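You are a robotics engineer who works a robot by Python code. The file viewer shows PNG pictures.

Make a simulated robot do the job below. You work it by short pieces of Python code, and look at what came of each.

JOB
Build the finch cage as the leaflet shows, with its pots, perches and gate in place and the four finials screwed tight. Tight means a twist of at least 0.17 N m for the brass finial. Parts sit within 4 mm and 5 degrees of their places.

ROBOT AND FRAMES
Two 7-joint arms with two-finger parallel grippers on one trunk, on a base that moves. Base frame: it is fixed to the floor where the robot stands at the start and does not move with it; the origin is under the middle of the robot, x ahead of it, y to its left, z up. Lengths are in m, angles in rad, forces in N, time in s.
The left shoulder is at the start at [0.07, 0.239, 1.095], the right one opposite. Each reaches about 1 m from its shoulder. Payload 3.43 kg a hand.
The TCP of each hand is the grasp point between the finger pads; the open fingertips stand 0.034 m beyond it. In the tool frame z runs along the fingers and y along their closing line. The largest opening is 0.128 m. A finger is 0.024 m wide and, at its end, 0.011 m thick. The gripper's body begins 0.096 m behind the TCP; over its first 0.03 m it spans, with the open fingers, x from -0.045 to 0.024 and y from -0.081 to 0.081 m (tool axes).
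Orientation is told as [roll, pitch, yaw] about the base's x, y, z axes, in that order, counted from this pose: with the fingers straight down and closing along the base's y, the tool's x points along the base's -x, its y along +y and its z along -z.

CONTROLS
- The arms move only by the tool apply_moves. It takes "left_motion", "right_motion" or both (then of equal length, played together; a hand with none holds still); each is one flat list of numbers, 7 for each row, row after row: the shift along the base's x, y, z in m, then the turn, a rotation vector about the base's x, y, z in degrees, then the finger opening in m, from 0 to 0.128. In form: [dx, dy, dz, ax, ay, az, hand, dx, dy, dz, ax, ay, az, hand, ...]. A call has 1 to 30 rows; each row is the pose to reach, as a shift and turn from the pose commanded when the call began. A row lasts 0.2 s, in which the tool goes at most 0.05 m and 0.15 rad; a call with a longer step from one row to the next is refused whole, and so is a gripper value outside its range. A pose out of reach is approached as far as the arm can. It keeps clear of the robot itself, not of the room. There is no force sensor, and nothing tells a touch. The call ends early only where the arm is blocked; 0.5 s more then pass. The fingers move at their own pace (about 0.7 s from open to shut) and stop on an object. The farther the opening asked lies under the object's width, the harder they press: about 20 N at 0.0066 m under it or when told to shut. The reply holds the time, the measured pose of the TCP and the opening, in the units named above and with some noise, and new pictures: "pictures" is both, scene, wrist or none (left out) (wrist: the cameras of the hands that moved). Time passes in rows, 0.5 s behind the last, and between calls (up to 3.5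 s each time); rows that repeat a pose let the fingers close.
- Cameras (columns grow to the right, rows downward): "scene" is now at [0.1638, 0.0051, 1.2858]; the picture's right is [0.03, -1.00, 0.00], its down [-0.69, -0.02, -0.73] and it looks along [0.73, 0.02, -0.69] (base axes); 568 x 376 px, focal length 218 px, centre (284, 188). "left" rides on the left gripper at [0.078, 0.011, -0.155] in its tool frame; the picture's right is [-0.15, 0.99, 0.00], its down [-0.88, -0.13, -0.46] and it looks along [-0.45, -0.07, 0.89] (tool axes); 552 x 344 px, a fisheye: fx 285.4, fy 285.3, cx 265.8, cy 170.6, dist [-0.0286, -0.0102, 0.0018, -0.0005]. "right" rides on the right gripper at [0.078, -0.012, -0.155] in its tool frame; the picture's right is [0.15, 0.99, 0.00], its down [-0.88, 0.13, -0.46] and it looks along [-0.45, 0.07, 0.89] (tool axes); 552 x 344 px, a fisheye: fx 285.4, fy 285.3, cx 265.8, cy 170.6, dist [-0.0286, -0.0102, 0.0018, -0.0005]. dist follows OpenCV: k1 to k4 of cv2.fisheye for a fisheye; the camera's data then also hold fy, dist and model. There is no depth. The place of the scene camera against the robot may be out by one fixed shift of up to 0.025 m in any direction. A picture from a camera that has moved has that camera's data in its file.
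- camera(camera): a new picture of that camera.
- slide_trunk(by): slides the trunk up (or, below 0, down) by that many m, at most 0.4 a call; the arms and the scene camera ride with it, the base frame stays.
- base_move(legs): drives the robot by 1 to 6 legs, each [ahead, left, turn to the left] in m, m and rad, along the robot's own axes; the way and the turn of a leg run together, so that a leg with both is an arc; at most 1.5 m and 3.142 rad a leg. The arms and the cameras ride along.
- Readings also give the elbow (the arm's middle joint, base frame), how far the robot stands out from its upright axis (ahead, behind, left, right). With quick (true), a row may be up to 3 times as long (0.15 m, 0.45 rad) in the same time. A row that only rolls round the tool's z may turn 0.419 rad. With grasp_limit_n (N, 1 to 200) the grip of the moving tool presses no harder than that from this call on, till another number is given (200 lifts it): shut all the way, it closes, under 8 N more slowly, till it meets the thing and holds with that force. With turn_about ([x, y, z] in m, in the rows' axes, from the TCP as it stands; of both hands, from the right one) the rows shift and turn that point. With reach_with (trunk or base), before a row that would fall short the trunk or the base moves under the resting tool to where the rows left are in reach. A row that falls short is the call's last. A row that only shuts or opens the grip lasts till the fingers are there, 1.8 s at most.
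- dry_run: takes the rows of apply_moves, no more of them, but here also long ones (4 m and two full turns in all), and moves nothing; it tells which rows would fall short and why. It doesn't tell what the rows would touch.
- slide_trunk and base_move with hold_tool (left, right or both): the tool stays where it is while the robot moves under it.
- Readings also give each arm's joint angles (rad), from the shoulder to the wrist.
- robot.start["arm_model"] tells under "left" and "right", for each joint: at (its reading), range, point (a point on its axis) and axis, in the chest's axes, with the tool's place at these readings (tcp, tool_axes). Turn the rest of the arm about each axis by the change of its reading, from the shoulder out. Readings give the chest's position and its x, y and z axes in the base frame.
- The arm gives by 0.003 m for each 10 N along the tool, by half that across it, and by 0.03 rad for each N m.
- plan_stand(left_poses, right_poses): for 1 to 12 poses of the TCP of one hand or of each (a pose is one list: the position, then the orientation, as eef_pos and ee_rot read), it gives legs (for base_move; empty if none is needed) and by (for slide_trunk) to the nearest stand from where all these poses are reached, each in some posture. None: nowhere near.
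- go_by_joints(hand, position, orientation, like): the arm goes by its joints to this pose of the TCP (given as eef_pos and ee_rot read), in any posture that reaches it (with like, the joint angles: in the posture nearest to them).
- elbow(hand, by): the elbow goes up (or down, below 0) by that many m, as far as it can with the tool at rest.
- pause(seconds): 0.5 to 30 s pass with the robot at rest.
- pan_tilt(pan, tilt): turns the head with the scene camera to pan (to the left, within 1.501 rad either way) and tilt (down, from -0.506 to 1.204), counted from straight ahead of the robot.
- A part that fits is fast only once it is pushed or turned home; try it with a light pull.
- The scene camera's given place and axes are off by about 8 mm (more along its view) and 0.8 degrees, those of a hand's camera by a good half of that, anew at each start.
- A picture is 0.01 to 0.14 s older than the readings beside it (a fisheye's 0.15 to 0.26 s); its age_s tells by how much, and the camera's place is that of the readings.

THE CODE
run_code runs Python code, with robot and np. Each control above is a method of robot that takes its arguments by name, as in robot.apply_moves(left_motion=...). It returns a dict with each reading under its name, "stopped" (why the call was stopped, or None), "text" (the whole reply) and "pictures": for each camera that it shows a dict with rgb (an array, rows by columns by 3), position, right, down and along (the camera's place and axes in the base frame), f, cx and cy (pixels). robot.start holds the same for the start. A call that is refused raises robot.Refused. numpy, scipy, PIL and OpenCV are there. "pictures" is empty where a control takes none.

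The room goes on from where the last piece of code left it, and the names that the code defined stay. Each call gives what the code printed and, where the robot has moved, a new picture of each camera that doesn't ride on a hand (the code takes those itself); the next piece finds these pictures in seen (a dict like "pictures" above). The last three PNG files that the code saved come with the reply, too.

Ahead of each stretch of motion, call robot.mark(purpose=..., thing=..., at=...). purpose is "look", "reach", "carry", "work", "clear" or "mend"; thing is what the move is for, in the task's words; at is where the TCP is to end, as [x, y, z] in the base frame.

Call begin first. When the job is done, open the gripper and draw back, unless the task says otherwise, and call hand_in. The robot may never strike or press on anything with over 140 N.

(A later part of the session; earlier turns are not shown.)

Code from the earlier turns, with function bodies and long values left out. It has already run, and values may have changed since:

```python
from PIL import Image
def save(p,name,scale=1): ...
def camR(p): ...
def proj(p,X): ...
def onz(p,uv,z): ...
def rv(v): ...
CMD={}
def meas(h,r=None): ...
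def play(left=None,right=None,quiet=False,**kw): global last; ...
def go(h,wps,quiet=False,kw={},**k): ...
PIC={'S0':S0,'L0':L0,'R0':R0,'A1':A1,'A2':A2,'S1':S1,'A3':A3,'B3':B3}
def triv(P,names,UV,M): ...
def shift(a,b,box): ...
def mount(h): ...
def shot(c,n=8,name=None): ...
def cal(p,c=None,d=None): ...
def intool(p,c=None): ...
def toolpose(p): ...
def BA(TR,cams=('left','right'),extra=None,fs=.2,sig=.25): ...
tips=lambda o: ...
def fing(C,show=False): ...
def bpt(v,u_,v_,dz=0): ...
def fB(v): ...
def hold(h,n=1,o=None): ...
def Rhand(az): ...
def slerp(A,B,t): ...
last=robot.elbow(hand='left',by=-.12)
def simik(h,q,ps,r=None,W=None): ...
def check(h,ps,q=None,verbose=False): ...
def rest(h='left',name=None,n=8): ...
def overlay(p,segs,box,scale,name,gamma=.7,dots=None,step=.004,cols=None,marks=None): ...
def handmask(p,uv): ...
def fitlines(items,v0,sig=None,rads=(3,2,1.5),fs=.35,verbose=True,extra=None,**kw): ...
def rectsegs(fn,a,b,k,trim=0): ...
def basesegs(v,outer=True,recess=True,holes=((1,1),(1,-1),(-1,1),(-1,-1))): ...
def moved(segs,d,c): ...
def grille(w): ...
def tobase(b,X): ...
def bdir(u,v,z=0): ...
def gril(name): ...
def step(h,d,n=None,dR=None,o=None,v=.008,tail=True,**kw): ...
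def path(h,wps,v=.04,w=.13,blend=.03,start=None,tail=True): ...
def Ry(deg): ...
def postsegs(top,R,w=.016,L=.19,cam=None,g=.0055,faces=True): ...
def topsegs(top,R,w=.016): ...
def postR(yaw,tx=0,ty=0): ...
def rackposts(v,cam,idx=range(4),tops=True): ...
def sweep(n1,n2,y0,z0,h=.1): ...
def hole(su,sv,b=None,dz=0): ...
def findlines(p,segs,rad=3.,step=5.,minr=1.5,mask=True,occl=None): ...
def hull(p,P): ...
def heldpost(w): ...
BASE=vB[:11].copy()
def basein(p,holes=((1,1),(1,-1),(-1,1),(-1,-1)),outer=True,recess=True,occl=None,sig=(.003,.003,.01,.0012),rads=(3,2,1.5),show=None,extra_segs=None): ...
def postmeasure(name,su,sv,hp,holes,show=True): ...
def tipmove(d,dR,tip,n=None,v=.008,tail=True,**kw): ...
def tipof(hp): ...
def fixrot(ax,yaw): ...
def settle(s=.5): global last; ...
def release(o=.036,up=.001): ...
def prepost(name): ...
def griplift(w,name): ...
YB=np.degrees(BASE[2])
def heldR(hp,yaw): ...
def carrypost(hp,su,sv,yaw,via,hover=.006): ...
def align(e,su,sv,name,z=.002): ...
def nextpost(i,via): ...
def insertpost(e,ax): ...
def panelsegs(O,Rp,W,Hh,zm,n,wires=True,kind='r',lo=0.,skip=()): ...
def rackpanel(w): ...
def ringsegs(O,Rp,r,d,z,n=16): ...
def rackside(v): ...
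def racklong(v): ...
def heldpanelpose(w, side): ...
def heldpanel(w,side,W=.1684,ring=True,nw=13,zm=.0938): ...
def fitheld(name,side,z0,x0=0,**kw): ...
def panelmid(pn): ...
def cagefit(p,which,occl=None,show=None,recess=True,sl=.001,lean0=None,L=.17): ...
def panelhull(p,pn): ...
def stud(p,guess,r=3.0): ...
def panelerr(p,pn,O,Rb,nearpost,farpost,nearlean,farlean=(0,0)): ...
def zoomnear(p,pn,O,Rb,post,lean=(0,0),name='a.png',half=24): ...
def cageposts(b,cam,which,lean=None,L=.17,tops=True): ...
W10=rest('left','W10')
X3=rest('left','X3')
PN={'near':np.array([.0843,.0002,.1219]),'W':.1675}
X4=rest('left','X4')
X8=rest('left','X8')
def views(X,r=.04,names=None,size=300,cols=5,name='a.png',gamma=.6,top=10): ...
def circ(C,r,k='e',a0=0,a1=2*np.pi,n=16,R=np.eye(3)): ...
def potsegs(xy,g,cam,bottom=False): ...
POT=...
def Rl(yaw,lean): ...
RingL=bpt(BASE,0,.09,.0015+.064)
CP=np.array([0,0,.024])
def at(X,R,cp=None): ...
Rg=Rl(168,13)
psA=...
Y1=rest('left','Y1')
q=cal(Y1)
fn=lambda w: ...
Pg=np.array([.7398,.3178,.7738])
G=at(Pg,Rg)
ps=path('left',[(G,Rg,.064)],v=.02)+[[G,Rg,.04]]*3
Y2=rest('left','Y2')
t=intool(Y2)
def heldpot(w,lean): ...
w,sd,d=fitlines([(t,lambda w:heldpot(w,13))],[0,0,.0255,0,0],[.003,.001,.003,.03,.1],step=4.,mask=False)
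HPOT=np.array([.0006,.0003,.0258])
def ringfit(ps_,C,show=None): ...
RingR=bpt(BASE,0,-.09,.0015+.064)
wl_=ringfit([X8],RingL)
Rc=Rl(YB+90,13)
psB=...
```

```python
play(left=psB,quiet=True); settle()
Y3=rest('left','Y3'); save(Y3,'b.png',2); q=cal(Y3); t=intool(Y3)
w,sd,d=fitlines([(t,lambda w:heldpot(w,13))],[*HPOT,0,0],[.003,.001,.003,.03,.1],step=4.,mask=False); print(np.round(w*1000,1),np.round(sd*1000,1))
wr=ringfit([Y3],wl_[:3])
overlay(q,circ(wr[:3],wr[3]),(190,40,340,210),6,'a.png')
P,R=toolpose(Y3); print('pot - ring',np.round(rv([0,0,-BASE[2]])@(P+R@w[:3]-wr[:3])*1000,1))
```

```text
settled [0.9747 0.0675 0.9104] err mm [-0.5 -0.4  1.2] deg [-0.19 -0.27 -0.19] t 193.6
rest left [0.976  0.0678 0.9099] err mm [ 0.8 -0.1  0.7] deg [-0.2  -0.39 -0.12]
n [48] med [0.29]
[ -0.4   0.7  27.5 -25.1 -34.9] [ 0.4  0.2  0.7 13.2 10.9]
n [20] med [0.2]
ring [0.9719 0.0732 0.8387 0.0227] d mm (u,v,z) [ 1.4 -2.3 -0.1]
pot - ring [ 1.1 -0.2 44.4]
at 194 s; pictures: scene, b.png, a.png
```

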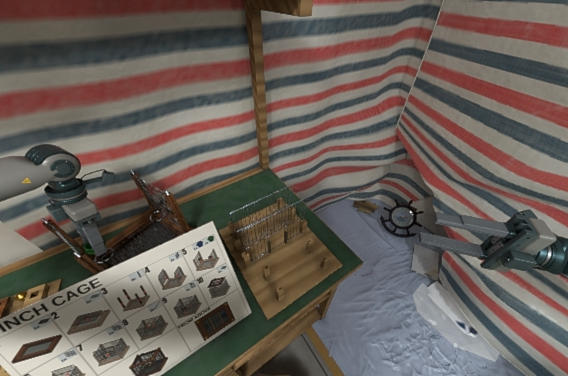

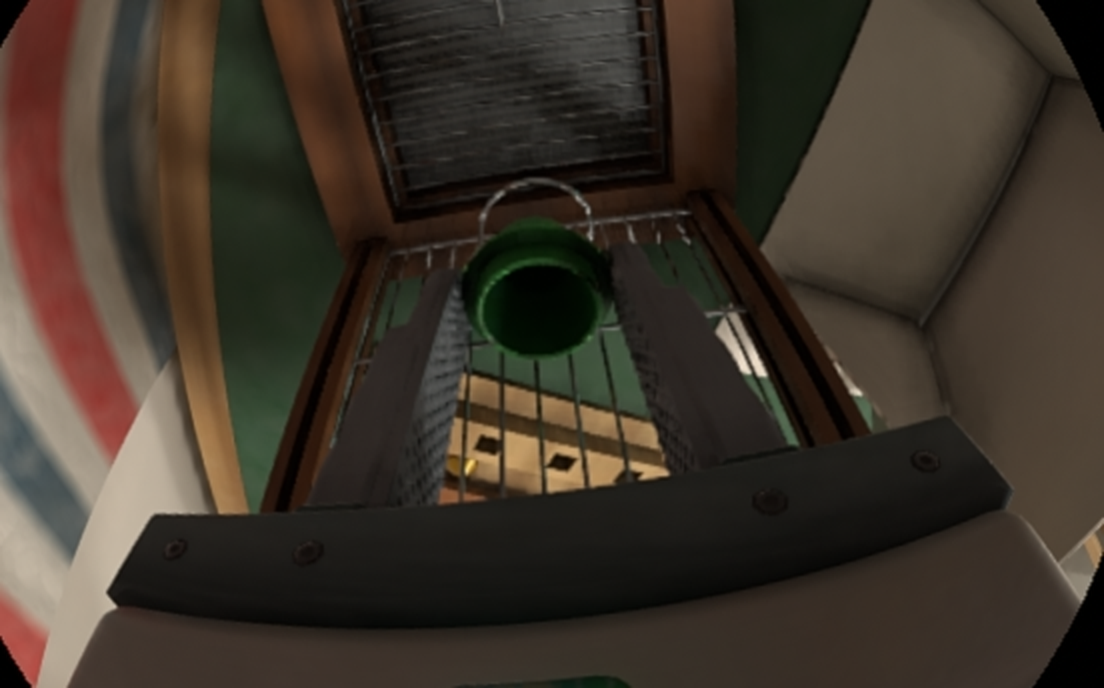

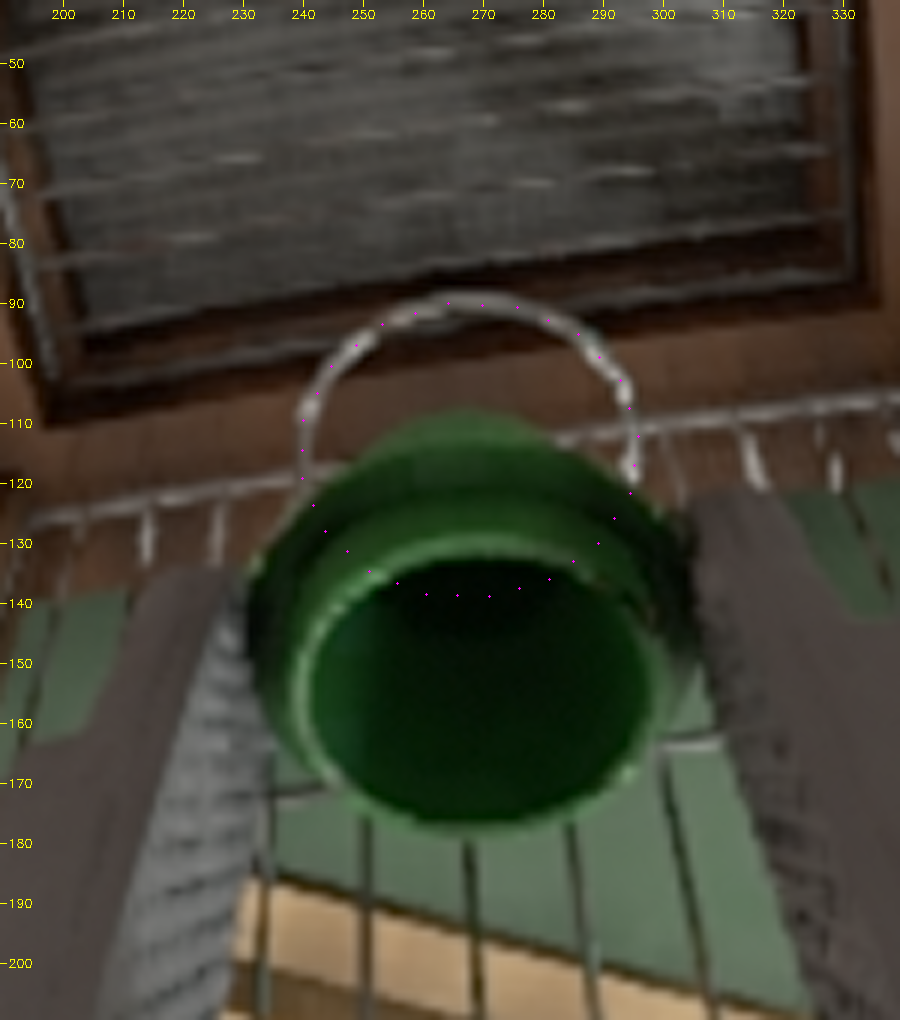

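```python
def regpic(p,which=(),occl=None,**k):
    """picture with its camera moved so that the base is at BASE"""
    O,Rb,l=cagefit(p,list(which),occl=occl,**k) if which else (*basein(p,holes=(),occl=occl),None)
    q=dict(cal(p)); T=rv([0,0,BASE[2]])@Rb.T
    q['position']=bpt(BASE,0,0)+T@(q['position']-O)
    for k_ in ('right','down','along'): q[k_]=T@q[k_]
    return q,O,Rb
qs={}
for nm in ['X8','W10','X3','Y3','X7']:
    qs[nm]=regpic(PIC[nm],[(1,1),(-1,1),(1,-1),(-1,-1)] if nm in('X8','W10') else [(1,1),(-1,1)] if nm=='Y3' else [(1,-1),(-1,-1)],occl=[panelhull(PIC[nm],PN)] if nm in('X3','X7') else None)[0]
items=[(qs[n],lambda w:circ(bpt(BASE,w[0],w[1],w[4]),w[5],'rb')) for n in ('X8','Y3')]+[(qs[n],lambda w:circ(bpt(BASE,w[2],w[3],w[4]),w[5],'rb')) for n in ('X8','W10','X3','X7')]
RG,sd,d=fitlines(items,[0,.09,0,-.09,.063,.0228],[.002]*4+[.004,.001],step=3.); print(np.round(RG*1000,1),np.round(sd*1000,2))
```

```text
n [347] med [0.16]
base d [-0.92  0.21  0.02  1.  ] tilt [-0.7 -0.3] leans mm {(1, 1): array([0.3 , 0.15]), (-1, 1): array([0.16, 0.72]), (1, -1): array([-0.48,  0.73]), (-1, -1): array([0.5 , 0.73])} sd [0.39 0.29 0.3  0.28 0.45 0.58 0.28 0.49]
n [311] med [0.18]
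base d [-0.41 -0.19 -0.03  0.16] tilt [-0.6 -0.4] leans mm {(1, 1): array([-0.68, -0.45]), (-1, 1): array([-0.27, -0.48]), (1, -1): array([-1.02,  0.07]), (-1, -1): array([-0.35,  0.37])} sd [0.3  0.48 0.5  0.62 0.33 0.32 0.37 0.31]
n [256] med [0.18]
base d [-0.03 -0.28  0.09 -0.94] tilt [0.2 0.7] leans mm {(1, -1): array([ 0.54, -0.31]), (-1, -1): array([ 0.61, -0.53])} sd [0.44 0.56 0.31 0.64]
n [363] med [0.24]
base d [ 0.62 -0.48  0.06  1.6 ] tilt [-0.3 -1.4] leans mm {(1, 1): array([-0.56,  0.49]), (-1, 1): array([-0.86,  1.21])} sd [0.64 0.79 0.49 0.75]
n [312] med [0.15]
base d [-0.23 -0.28  0.02  0.22] tilt [1.8 0.4] leans mm {(1, -1): array([-0.12, -0.11]), (-1, -1): array([ 1.3 , -0.21])} sd [0.56 0.84 0.4  1.  ]
n [31, 30, 16, 29, 16, 28] med [0.11, 0.28, 0.1, 0.27, 0.15, 0.15]
[ -1.   89.6  -0.7 -88.2  62.4  22.7] [0.09 0.12 0.11 0.15 0.18 0.06]
at 194 s; pictures: none, as the robot has not moved
```

```python
def regtool(q,p):
    b=intool(p); R=camR(q)@camR(b).T; return q['position']-R@b['position'],R
P,R=regtool(qs['Y3'],Y3); ringL=bpt(BASE,RG[0],RG[1],RG[4]); ringR=bpt(BASE,RG[2],RG[3],RG[4])
dd=ringL+[0,0,.0012]-(P+R@HPOT); print(np.round(dd*1000,1))
c=CMD['left']
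ps=path('left',[(c[0]+[dd[0],dd[1],-.014],None),(c[0]+dd+[0,0,-.0003],None)],v=.014,blend=.006)
play(left=ps,quiet=True); settle()
Y4=rest('left','Y4'); t=intool(Y4)
print('shift of the pot in the picture',shift(Y3,Y4,(245,120,295,180)))
overlay(t,heldpot(np.r_[HPOT,0,-.01],13),(190,60,340,210),6,'a.png')
```

```text
[ -2.2   1.6 -46.1]
settled [0.9733 0.0702 0.8642] err mm [0.2 0.7 1.4] deg [-0.14 -0.24 -0.19] t 195.7
rest left [0.9726 0.0701 0.8636] err mm [-0.5  0.6  0.8] deg [-0.24 -0.22 -0.14]
shift of the pot in the picture [-0.2812 -0.0499]
at 196 s; pictures: scene, a.png
```

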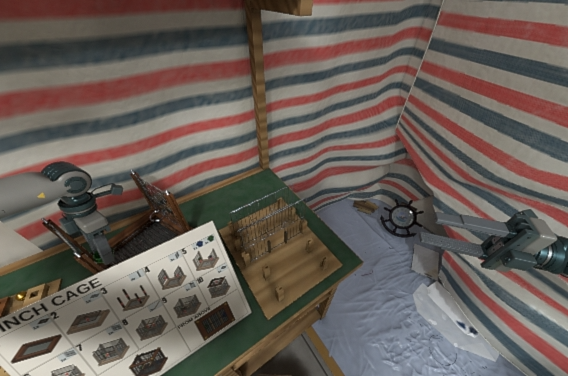

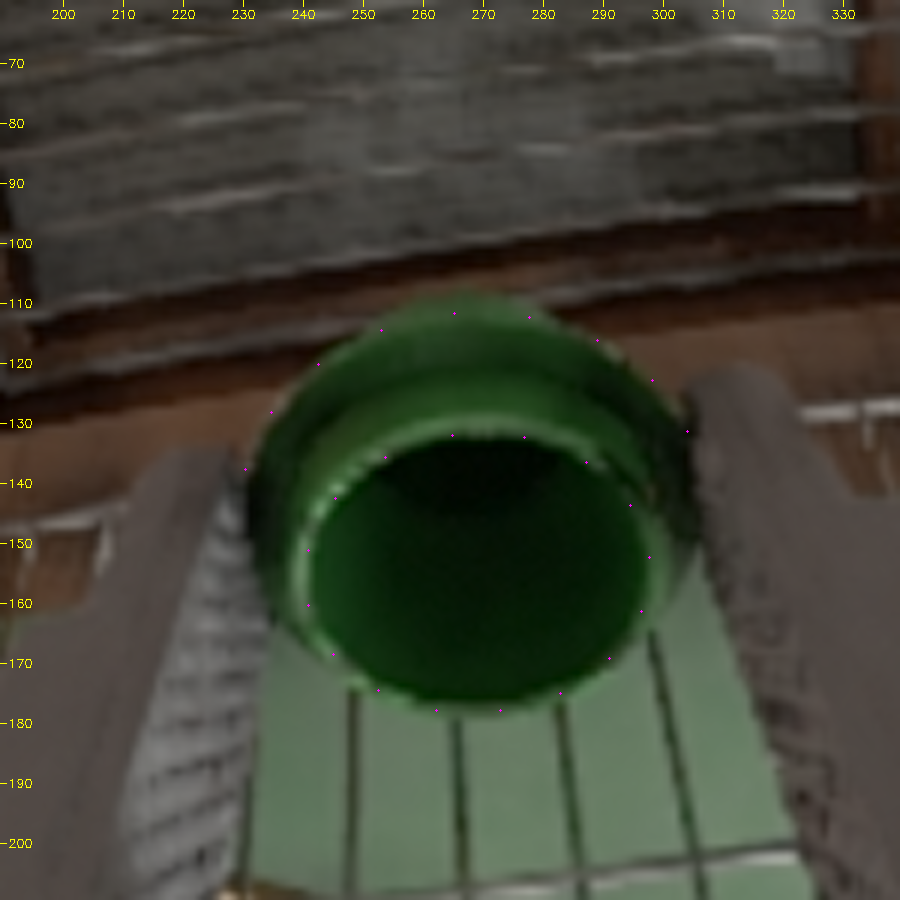

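```python
c=CMD['left']; p=c[0]+[0,0,-.0015]
play(left=[[p,c[1],.04],[p,c[1],.04]],quiet=True); print(meas('left')[0]-p)
robot.mark(purpose='clear',thing='green pot',at=[float(x) for x in p+bdir(0,-.02,.17)])
ps=[[p,c[1],.068]]+path('left',[(p+bdir(0,-.008,.05),None,.068),(p+bdir(0,-.012,.16),Rl(YB+90,4),.068)],start=[p,c[1],.068],v=.036)
check('left',ps); play(left=ps,quiet=True); settle()
Y5=rest('left','Y5'); q=regpic(Y5,[(1,1),(-1,1)])[0]
fn=lambda w:potsegs(bpt(BASE,w[0],w[1])[:2],POT[4:]+[0,w[2],0,w[2],0],q['position'])
w,sd,d=fitlines([(q,fn)],[RG[0],RG[1],ringL[2]+.0012-POT[7]],[.003,.003,.001],step=3.); print(np.round(w,4),ringL[2]+.0012-POT[7])
overlay(q,fn(w),(190,40,340,190),6,'a.png'); save(Y5,'b.png',2)
```

```text
[ 0.0004 -0.0003  0.0024]
check left: rows 9 shelf gap elbow 0.131 fore 0.115 leaflet gap 0.121 elbow z 1.187..1.231 miss 0.0000 joint margin [1.49 1.2  1.02 0.68 1.14 0.28 2.93] end q [ 1.47  1.37 -1.39  1.84 -1.57  1.73 -0.07] elbow [0.797 0.325 1.231]
settled [0.978  0.0587 1.0228] err mm [0.1 0.2 1.5] deg [-0.24 -0.29  0.29] t 199.1
rest left [0.9774 0.0591 1.0226] err mm [-0.6  0.6  1.3] deg [-0.23 -0.34  0.38]
n [197] med [0.16]
base d [ 0.18 -0.69  0.17  1.45] tilt [-0.6 -0.6] leans mm {(1, 1): array([-0.66,  0.66]), (-1, 1): array([0.61, 1.  ])} sd [0.73 0.81 0.43 0.43]
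n [44] med [0.26]
[-0.0015  0.09    0.064 ] 0.0641776357114785
at 199 s; pictures: scene, a.png, b.png
```

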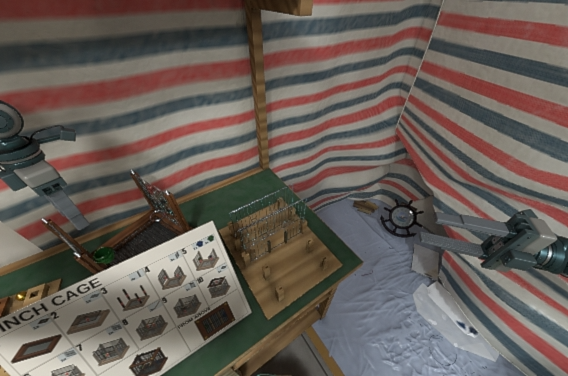

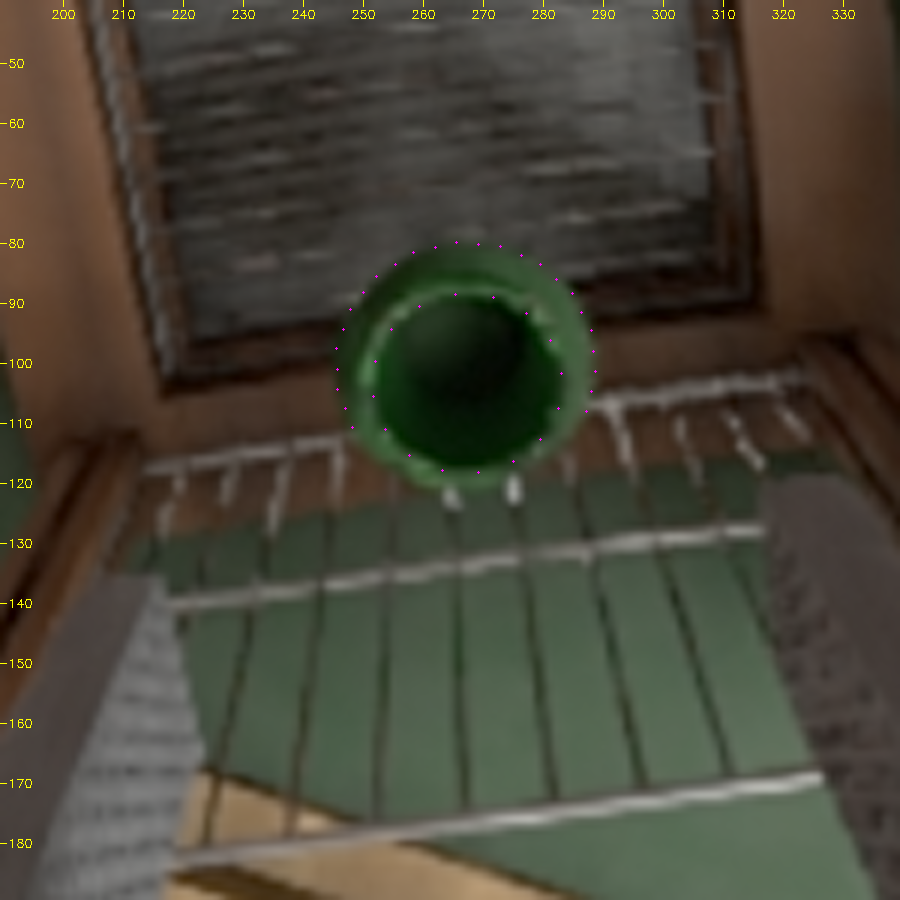

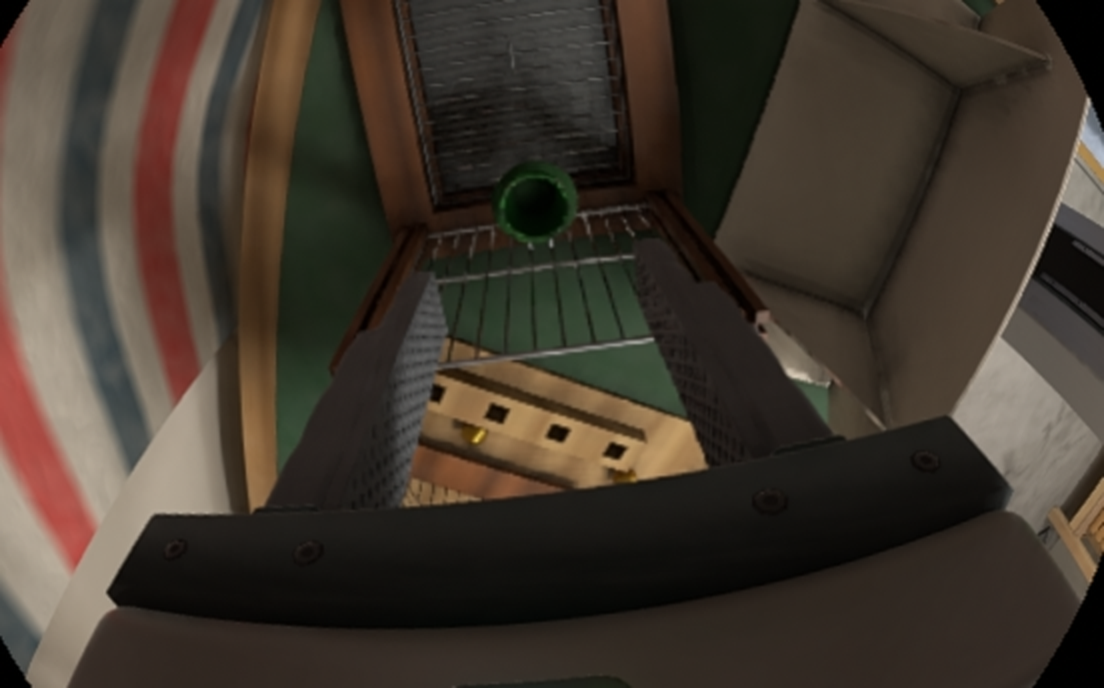

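```python
print(views([.697,.325,.795],.07,top=15))
print(views([.76,.56,.77],.11,top=10,name='b.png',size=360,cols=4))
save(Y1,'c.png',2)
```

```text
['Y2', 'Y1', 'Q10', 'Q6', 'Q11', 'Q1', 'A2', 'Q7', 'L0', 'P3', 'P2', 'Q2', 'P4', 'P1', 'A1', 'L1', 'L2', 'W8', 'R0', 'B3', 'W10', 'W7', 'W6', 'W5', 'W4', 'L7', 'L7b', 'L5', 'L6', 'A8', 'A7', 'A9', 'A10', 'S0', 'S2', 'S1']
['Y2', 'Y1', 'L0', 'Q7', 'Q2', 'P4', 'P1', 'L1', 'A2', 'L2', 'X8', 'L4', 'L4b', 'X6', 'X5', 'X4', 'X3', 'L3', 'B3', 'A3', 'R0', 'L8', 'L7', 'L7b', 'L5', 'L6', 'A7', 'A8', 'A9', 'A10', 'S0', 'S2', 'S1']
at 199 s; pictures: a.png, b.png, c.png
```

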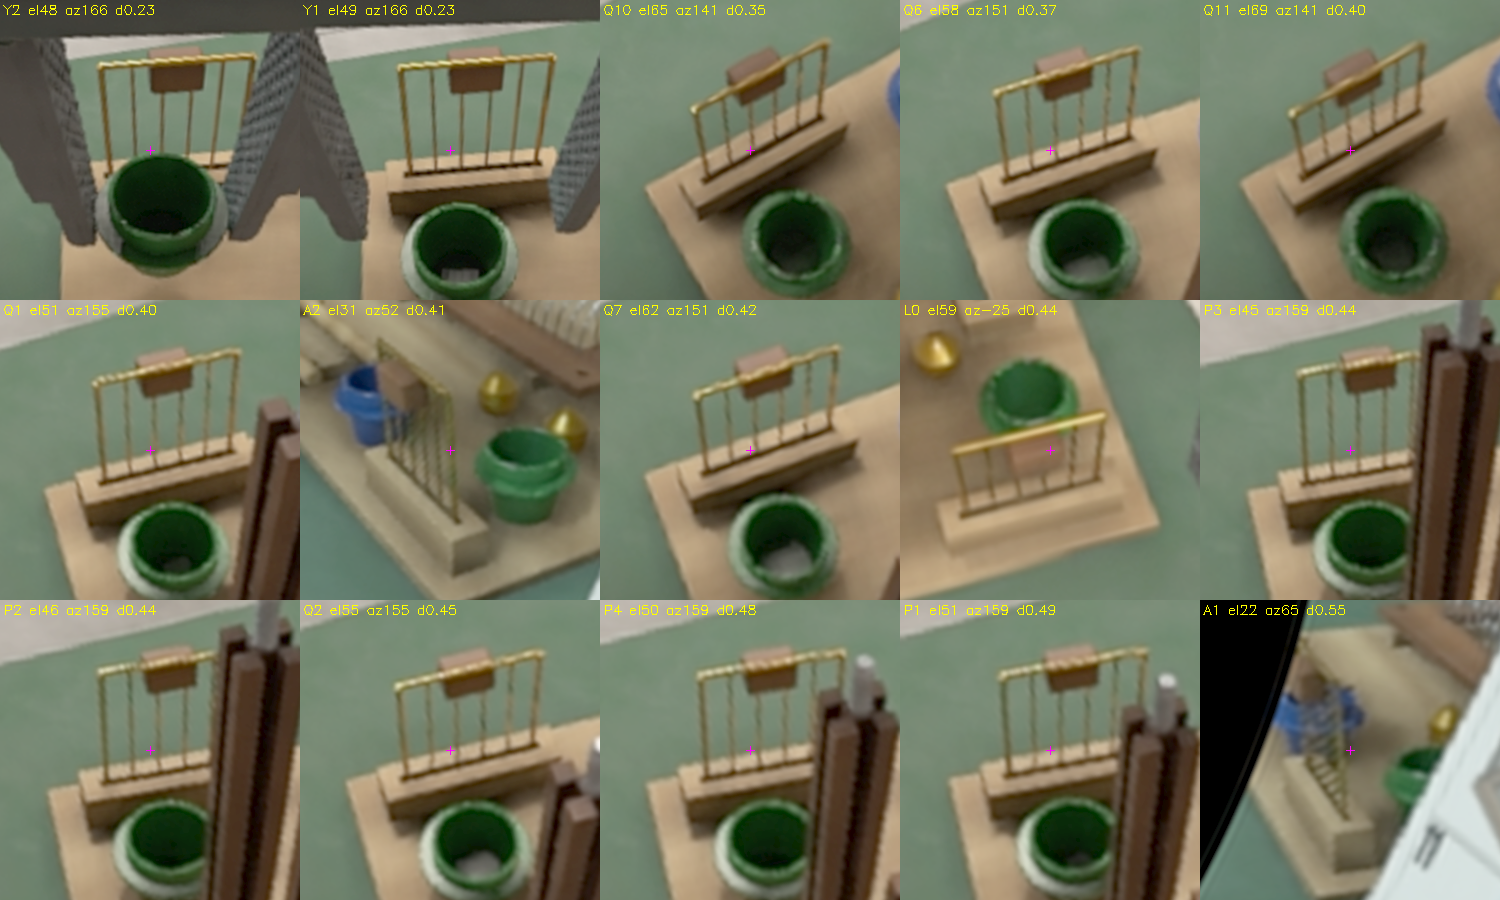

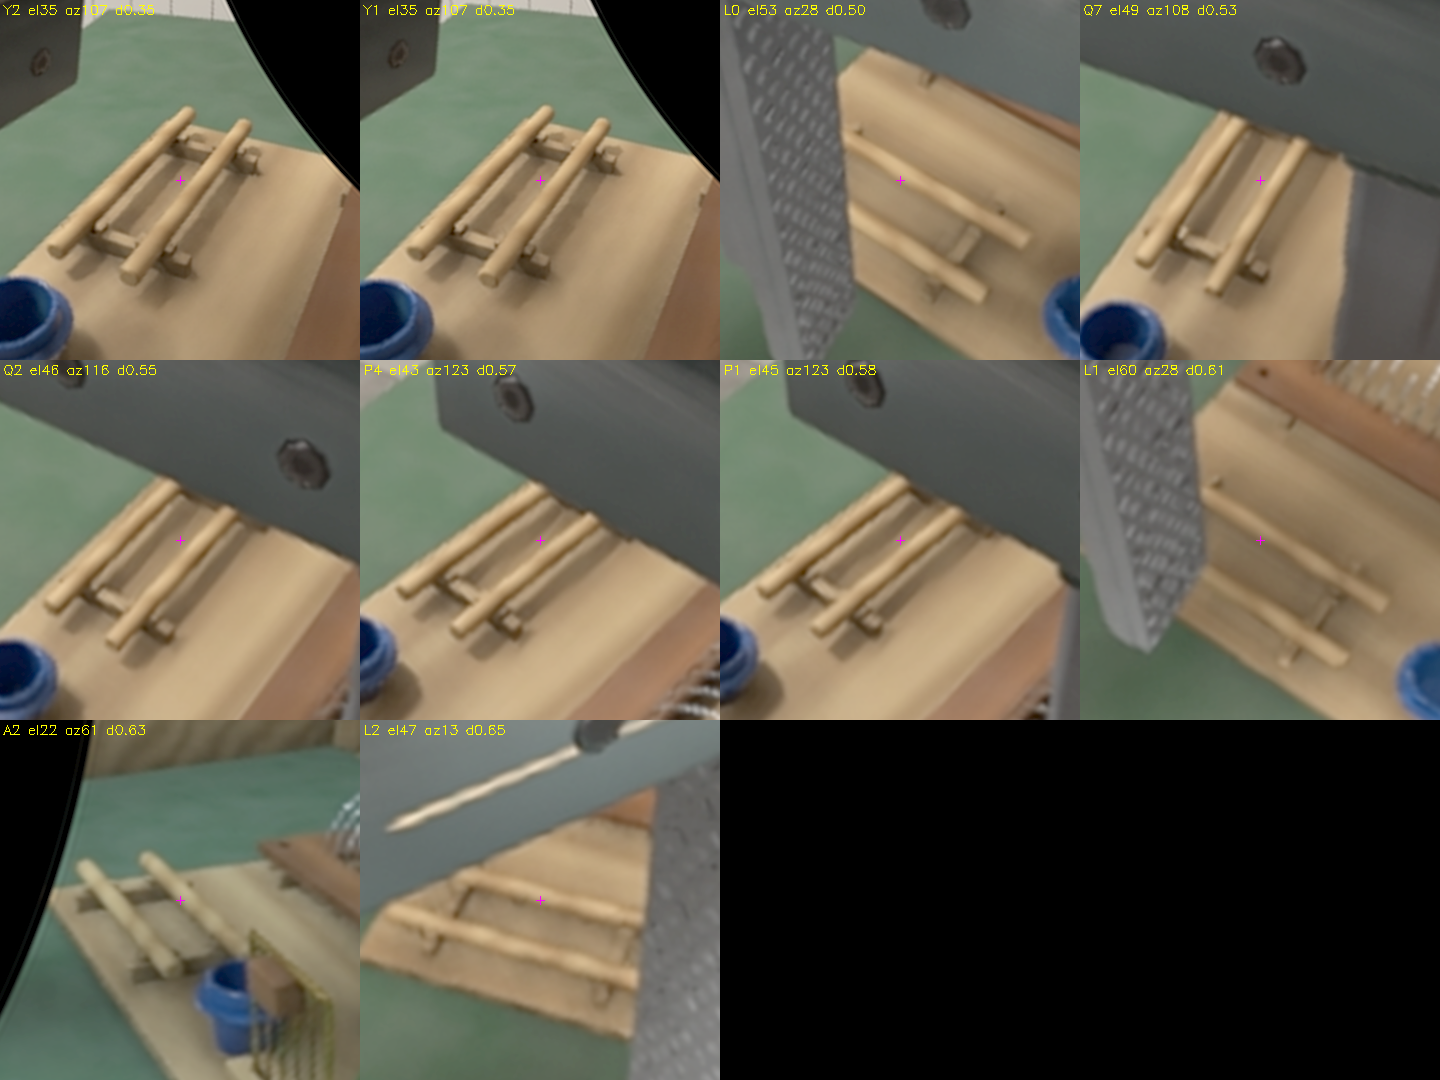

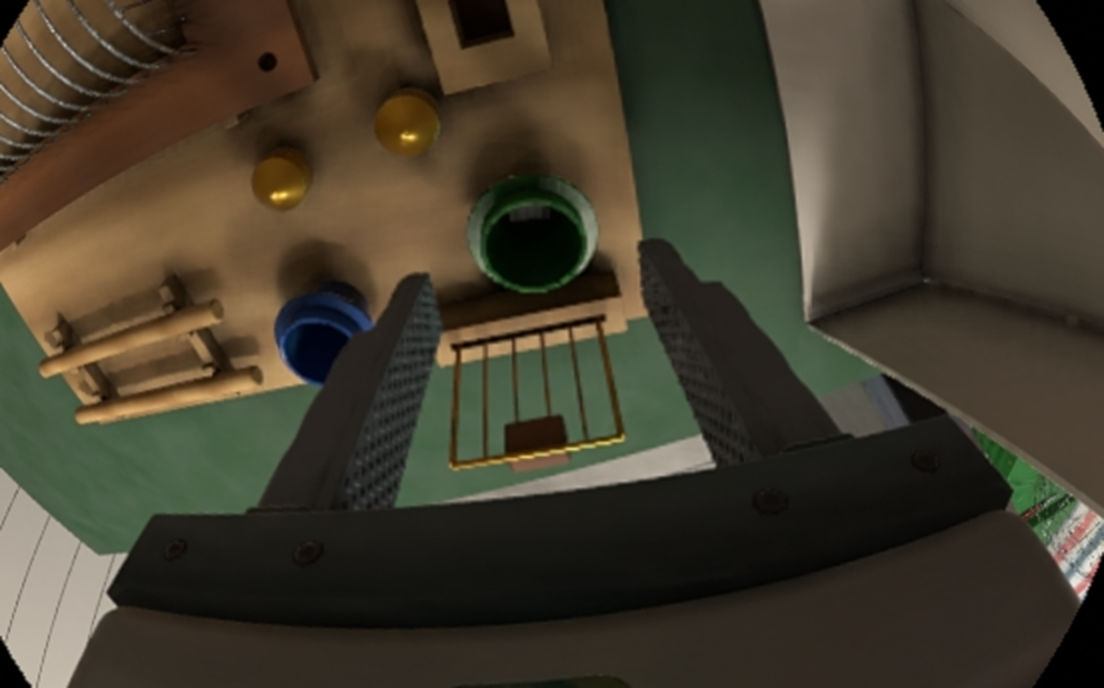

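```python
q=cal(Y1); q2=cal(PIC['L0']); q3=cal(PIC['A2'])
print('block corners',[np.round(onz(q,np.array(uv)/2,.766),3) for uv in [(438,365),(626,332),(618,296)]])
print('perch ends',[np.round(onz(q,np.array(uv)/2,.768),3) for uv in [(258,376),(218,310),(80,414),(44,368)]])
def gatesegs(w,z0=.022,n=5):
    # w: x,y,z(top rail middle),yaw,lean,W
    R=rv([0,0,w[3]])@rv([0,w[4],0]); f=lambda a,d:np.array(w[:3])+R@[0,a,-d]; W=w[5]
    S=[(f(-W/2+.002,0),f(W/2-.002,0),'r')]
    for i,a in enumerate(np.linspace(-W/2,W/2,n+1)): S.append((f(a,.022 if 1<i<4 else .005),f(a,.055),'r'))
    return S
a=onz(q,(227.5,232.5),.83); b=onz(q,(311,218.5),.83); print(a,b,np.linalg.norm(a-b))
a=onz(q,(229,173),.766); b=onz(q,(299.5,160),.766); print(a,b,np.linalg.norm(a-b))
m=(a+b)/2
for z in (.82,.825,.83,.835): print(z,(onz(q,(227.5,232.5),z)+onz(q,(311,218.5),z))/2)
items=[(cal(PIC[n]),gatesegs) for n in ['Y1','Q10','Q6','Q11','Q1','Q7','L0','Q2']]
GV,sd,d=fitlines(items,[m[0],m[1],.83,np.radians(-7.9),0,.068],[.004,.004,.006,.02,.05,.003],rads=(4,2.5,1.5),step=3.)
print(np.round(GV,4),np.round(sd*1000,2))
ims=[]
for (q_,fn),dd in zip(items,d):
    u,v=proj(q_,GV[:3]-[0,0,.03]).astype(int); h=60 if q_ is items[0][0] else 40; u=min(max(u,h),552-h); v=max(v,h)
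    ims.append(overlay(q_,fn(GV),(u-h,v-h,u+h,v+h),360//(2*h) if h==60 else 4.5,None,step=.003))
Image.fromarray(np.vstack([np.hstack(ims[i:i+4]) for i in (0,4)])).save('a.png')
```

```text
block corners [array([0.685, 0.387, 0.766]), array([0.671, 0.296, 0.766]), array([0.692, 0.295, 0.766])]
perch ends [array([0.715, 0.48 , 0.768]), array([0.759, 0.473, 0.768]), array([0.739, 0.646, 0.768]), array([0.781, 0.642, 0.768])]
[0.6836 0.3742 0.83  ] [0.6744 0.3076 0.83  ] 0.06724295921918949
[0.6923 0.3726 0.766 ] [0.6823 0.3063 0.766 ] 0.06701782399672673
0.82 [0.6673 0.3446 0.82  ]
0.825 [0.6732 0.3427 0.825 ]
0.83 [0.679  0.3409 0.83  ]
0.835 [0.6849 0.339  0.835 ]
n [92, 51, 55, 40, 57, 42, 37, 46] med [0.13, 0.16, 0.16, 0.78, 0.84, 0.2, 0.23, 0.2]
[ 0.6864  0.3395  0.8358 -0.1508 -0.0636  0.0651] [0.1  0.06 0.14 4.19 5.72 0.14]
at 199 s; pictures: a.png
```

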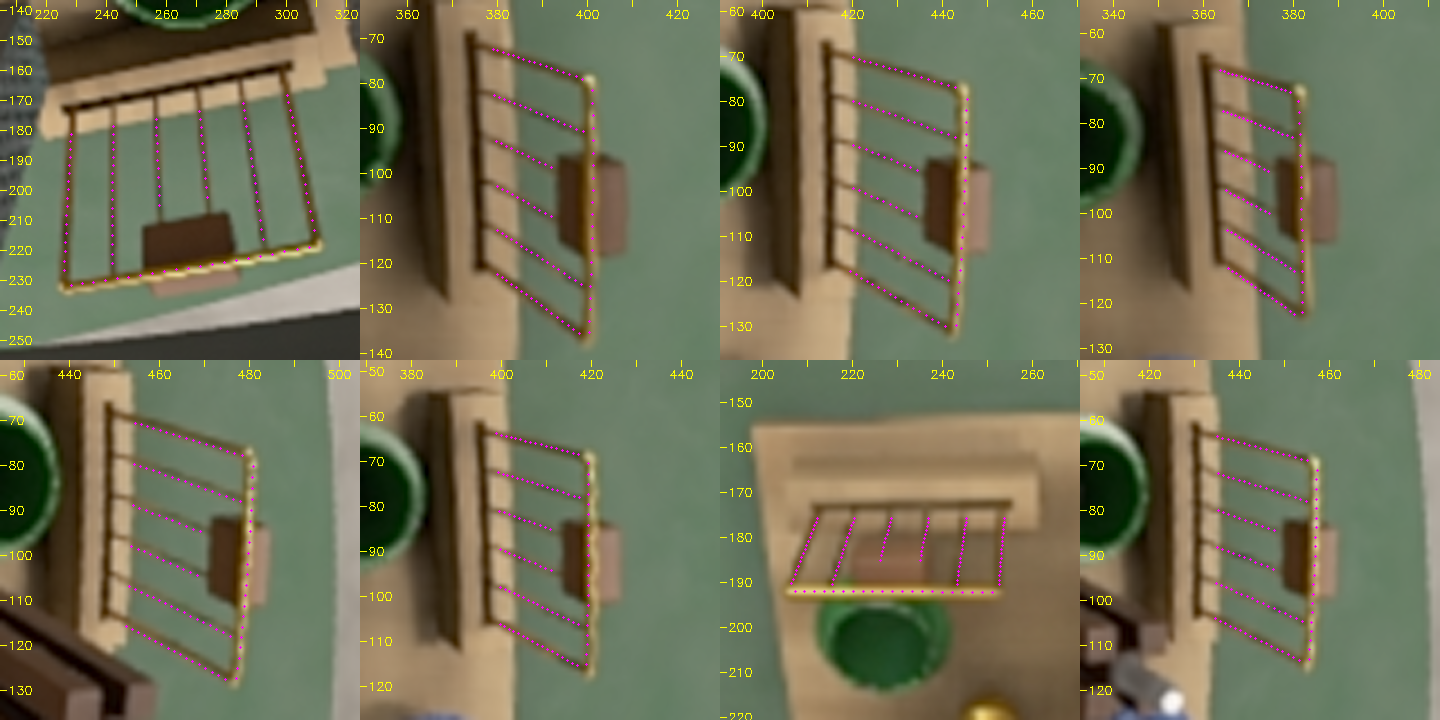

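```python
Rg=Rl(97,-10); Pb=np.r_[POT[2:4],.7738]
robot.mark(purpose='reach',thing='blue pot',at=[float(x) for x in at(Pb,Rg)])
psA=path('left',[((.92,.17,1.025),Rl(110,0),.07),(at(Pb+[.025,-.015,.13],Rg),Rl(98,-9),.07),(at(Pb+[0,0,.04],Rg),Rg,.07)],v=.042,w=.14,blend=.035)
check('left',psA); play(left=psA,quiet=True); settle()
Y6=rest('left','Y6'); q=cal(Y6)
fn=lambda w:potsegs(w[:2],POT[4:]+[0,w[2],0,w[2],0],q['position'])
w,sd,d=fitlines([(q,fn)],[*POT[2:4],0],[.003,.003,.001],step=4.); print(np.round(w,4))
overlay(q,fn(w),(140,30,400,230),5,'a.png',dots=d[0]); save(Y6,'b.png',2)
```

```text
check left: rows 16 shelf gap elbow 0.138 fore 0.110 leaflet gap 0.178 elbow z 1.217..1.266 miss 0.0000 joint margin [1.38 0.18 0.53 0.41 1.3  0.29 1.62] end q [ 1.58  2.38 -2.03  1.87 -1.54  1.1  -1.38] elbow [0.41  0.484 1.217]
settled [0.7251 0.4298 0.8395] err mm [1.2 0.1 2.1] deg [-0.11 -0.3   0.22] t 203.3
rest left [0.7241 0.4313 0.8407] err mm [0.2 1.6 3.2] deg [ 0.02 -0.24  0.24]
n [55] med [0.27]
[0.725  0.4269 0.0013]
at 203 s; pictures: scene, a.png, b.png
```

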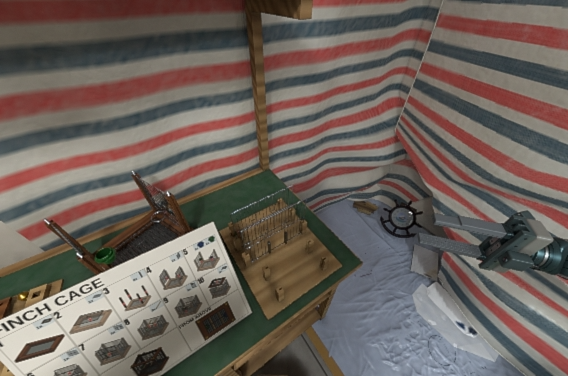

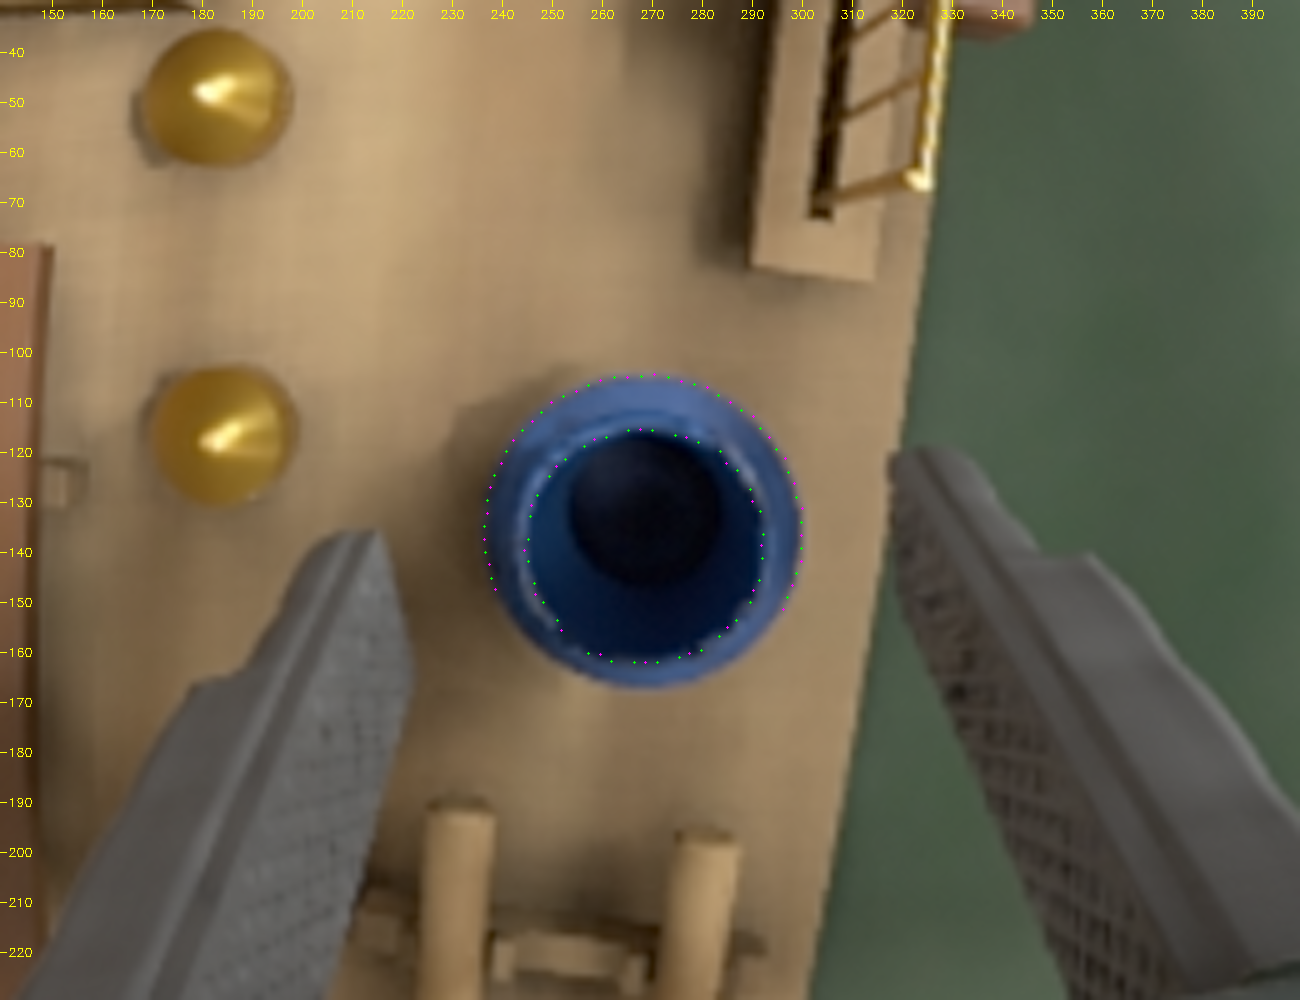

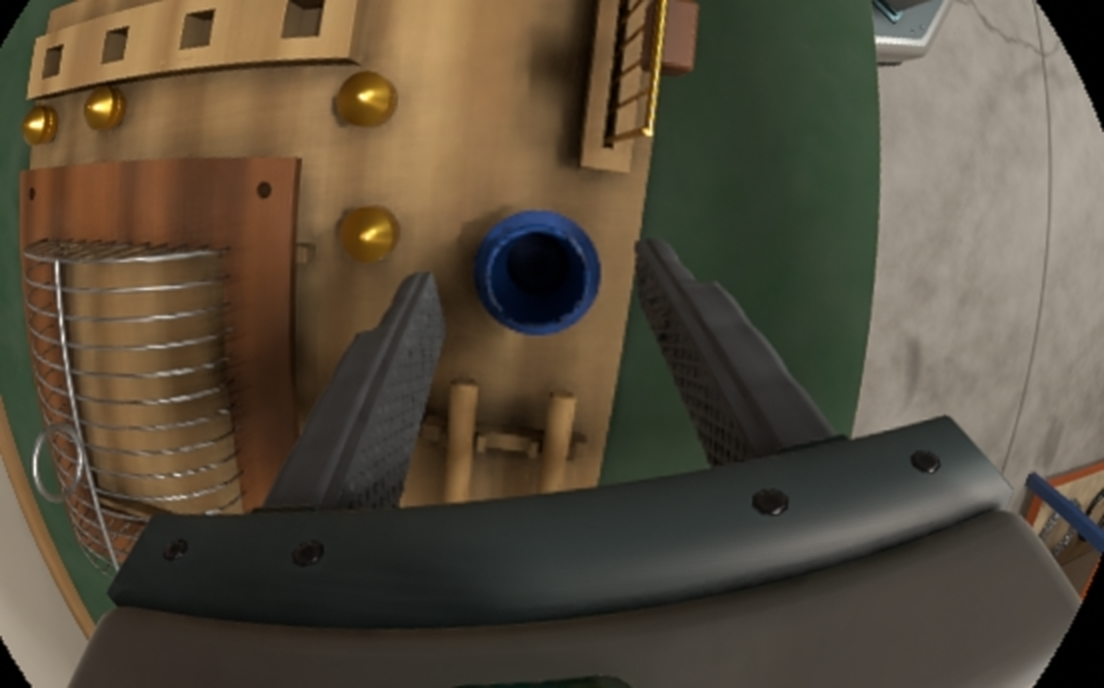

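```python
Pb=np.array([.7246,.4254,.7728]); G=at(Pb,Rg)
ps=path('left',[(G,Rg,.064)],v=.02)+[[G,Rg,.04]]*3
play(left=ps,quiet=True); print('open',last['left_opening'])
Y7=shot('left',6,'Y7'); t=intool(Y7)
w,sd,d=fitlines([(t,lambda w:heldpot(w,-10))],[0,0,.0255,0,0],[.003,.001,.001,.01,.02],step=4.,mask=False); print(np.round(w*1000,1),np.round(sd*1000,1))
overlay(t,heldpot(w,-10),(190,60,340,210),6,'a.png',dots=d[0])
HPOT=w[:3].copy()
Rc=Rl(YB+90,-10)
psB=path('left',[(at(Pb+[0.003,0,.09],Rg,HPOT),Rg),(at((.86,.27,.995),Rl(105,-10),HPOT),Rl(105,-10)),(at(bpt(BASE,0,.15,1.008-BASE[3]),Rc,HPOT),Rc),(at(bpt(BASE,0,.03,1.008-BASE[3]),Rc,HPOT),Rc),(at(ringR+bdir(0,.02,.12),Rc,HPOT),Rc),(at(ringR+bdir(0,.002,.043),Rc,HPOT),Rc)],v=.04,blend=.025)
check('left',psB)
for p_,R_,_ in psB:
    X=p_+R_@HPOT; print(np.round(rv([0,0,-BASE[2]])@(X-bpt(BASE,0,0))+[0,0,BASE[3]],3))
```

```text
open 0.0517
n [46] med [0.16]
[ -0.3   0.3  25.4   7.4 -23.1] [ 0.2  0.1  0.4  6.1 10.3]
check left: rows 23 shelf gap elbow 0.128 fore 0.105 leaflet gap 0.123 elbow z 1.189..1.261 miss 0.0000 joint margin [1.33 0.18 0.47 0.47 1.18 0.53 1.62] end q [ 1.31  1.12 -1.47  1.61 -1.68  1.26 -0.05] elbow [0.845 0.239 1.189]
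[-0.085  0.51   0.793]
[-0.084  0.509  0.833]
[-0.08   0.498  0.867]
[-0.071  0.468  0.89 ]
[-0.061  0.436  0.912]
[-0.051  0.404  0.933]
[-0.042  0.372  0.955]
[-0.032  0.34   0.977]
[-0.023  0.306  0.994]
[-0.017  0.268  0.999]
[-0.011  0.228  1.002]
[-0.006  0.189  1.005]
[-0.001  0.149  1.007]
[0.    0.11  1.008]
[0.    0.07  1.008]
[-0.     0.031  1.005]
[-0.    -0.005  0.989]
[-0.    -0.04   0.971]
[-0.001 -0.068  0.946]
[-0.001 -0.079  0.909]
[-0.001 -0.084  0.887]
[-0.001 -0.086  0.88 ]
[-0.001 -0.086  0.879]
at 206 s; pictures: scene, a.png
```

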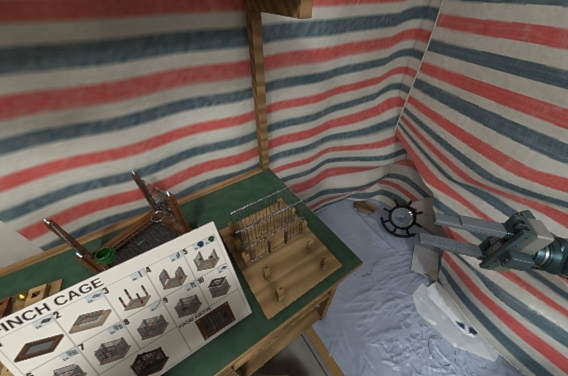

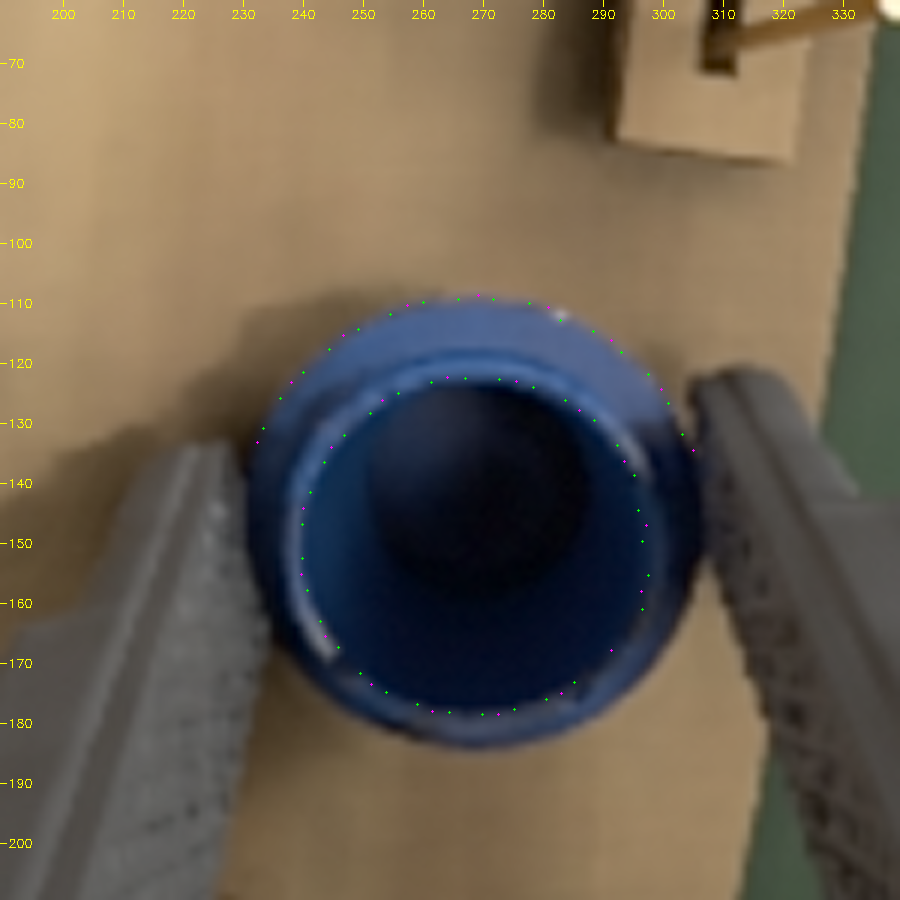

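```python
robot.mark(purpose='carry',thing='blue pot',at=[float(x) for x in at(ringR,Rc,HPOT)])
play(left=psB,quiet=True); settle()
Y8=rest('left','Y8'); save(Y8,'b.png',2); t=intool(Y8)
w,sd,d=fitlines([(t,lambda w:heldpot(w,-10))],[*HPOT,0,0],[.003,.001,.001,.01,.02],step=4.,mask=False); print(np.round(w*1000,1),np.round(sd*1000,1))
q=regpic(Y8,[(1,-1),(-1,-1)])[0]
P,R=regtool(q,Y8); dd=ringR+[0,0,.0012]-(P+R@HPOT); print('to go',np.round(dd*1000,1))
overlay(q,circ(ringR,.0227),(190,40,340,210),6,'a.png')
```

```text
settled [ 1.0404 -0.0803  0.9044] err mm [-0.1  2.1  0.5] deg [-0.16 -0.13 -0.14] t 212.1
rest left [ 1.0406 -0.08    0.9052] err mm [0.1 2.3 1.4] deg [-0.18 -0.22 -0.24]
n [45] med [0.17]
[ -0.7   0.3  25.5   2.6 -18.7] [ 0.2  0.1  0.4  6.1 11.6]
n [257] med [0.27]
base d [-0.82  0.32 -0.04  0.64] tilt [ 0.2 -0. ] leans mm {(1, -1): array([-0.41,  0.57]), (-1, -1): array([-0.25,  0.83])} sd [0.31 0.26 0.27 0.26]
to go [ -0.2  -3.8 -42.5]
at 212 s; pictures: scene, b.png, a.png
```

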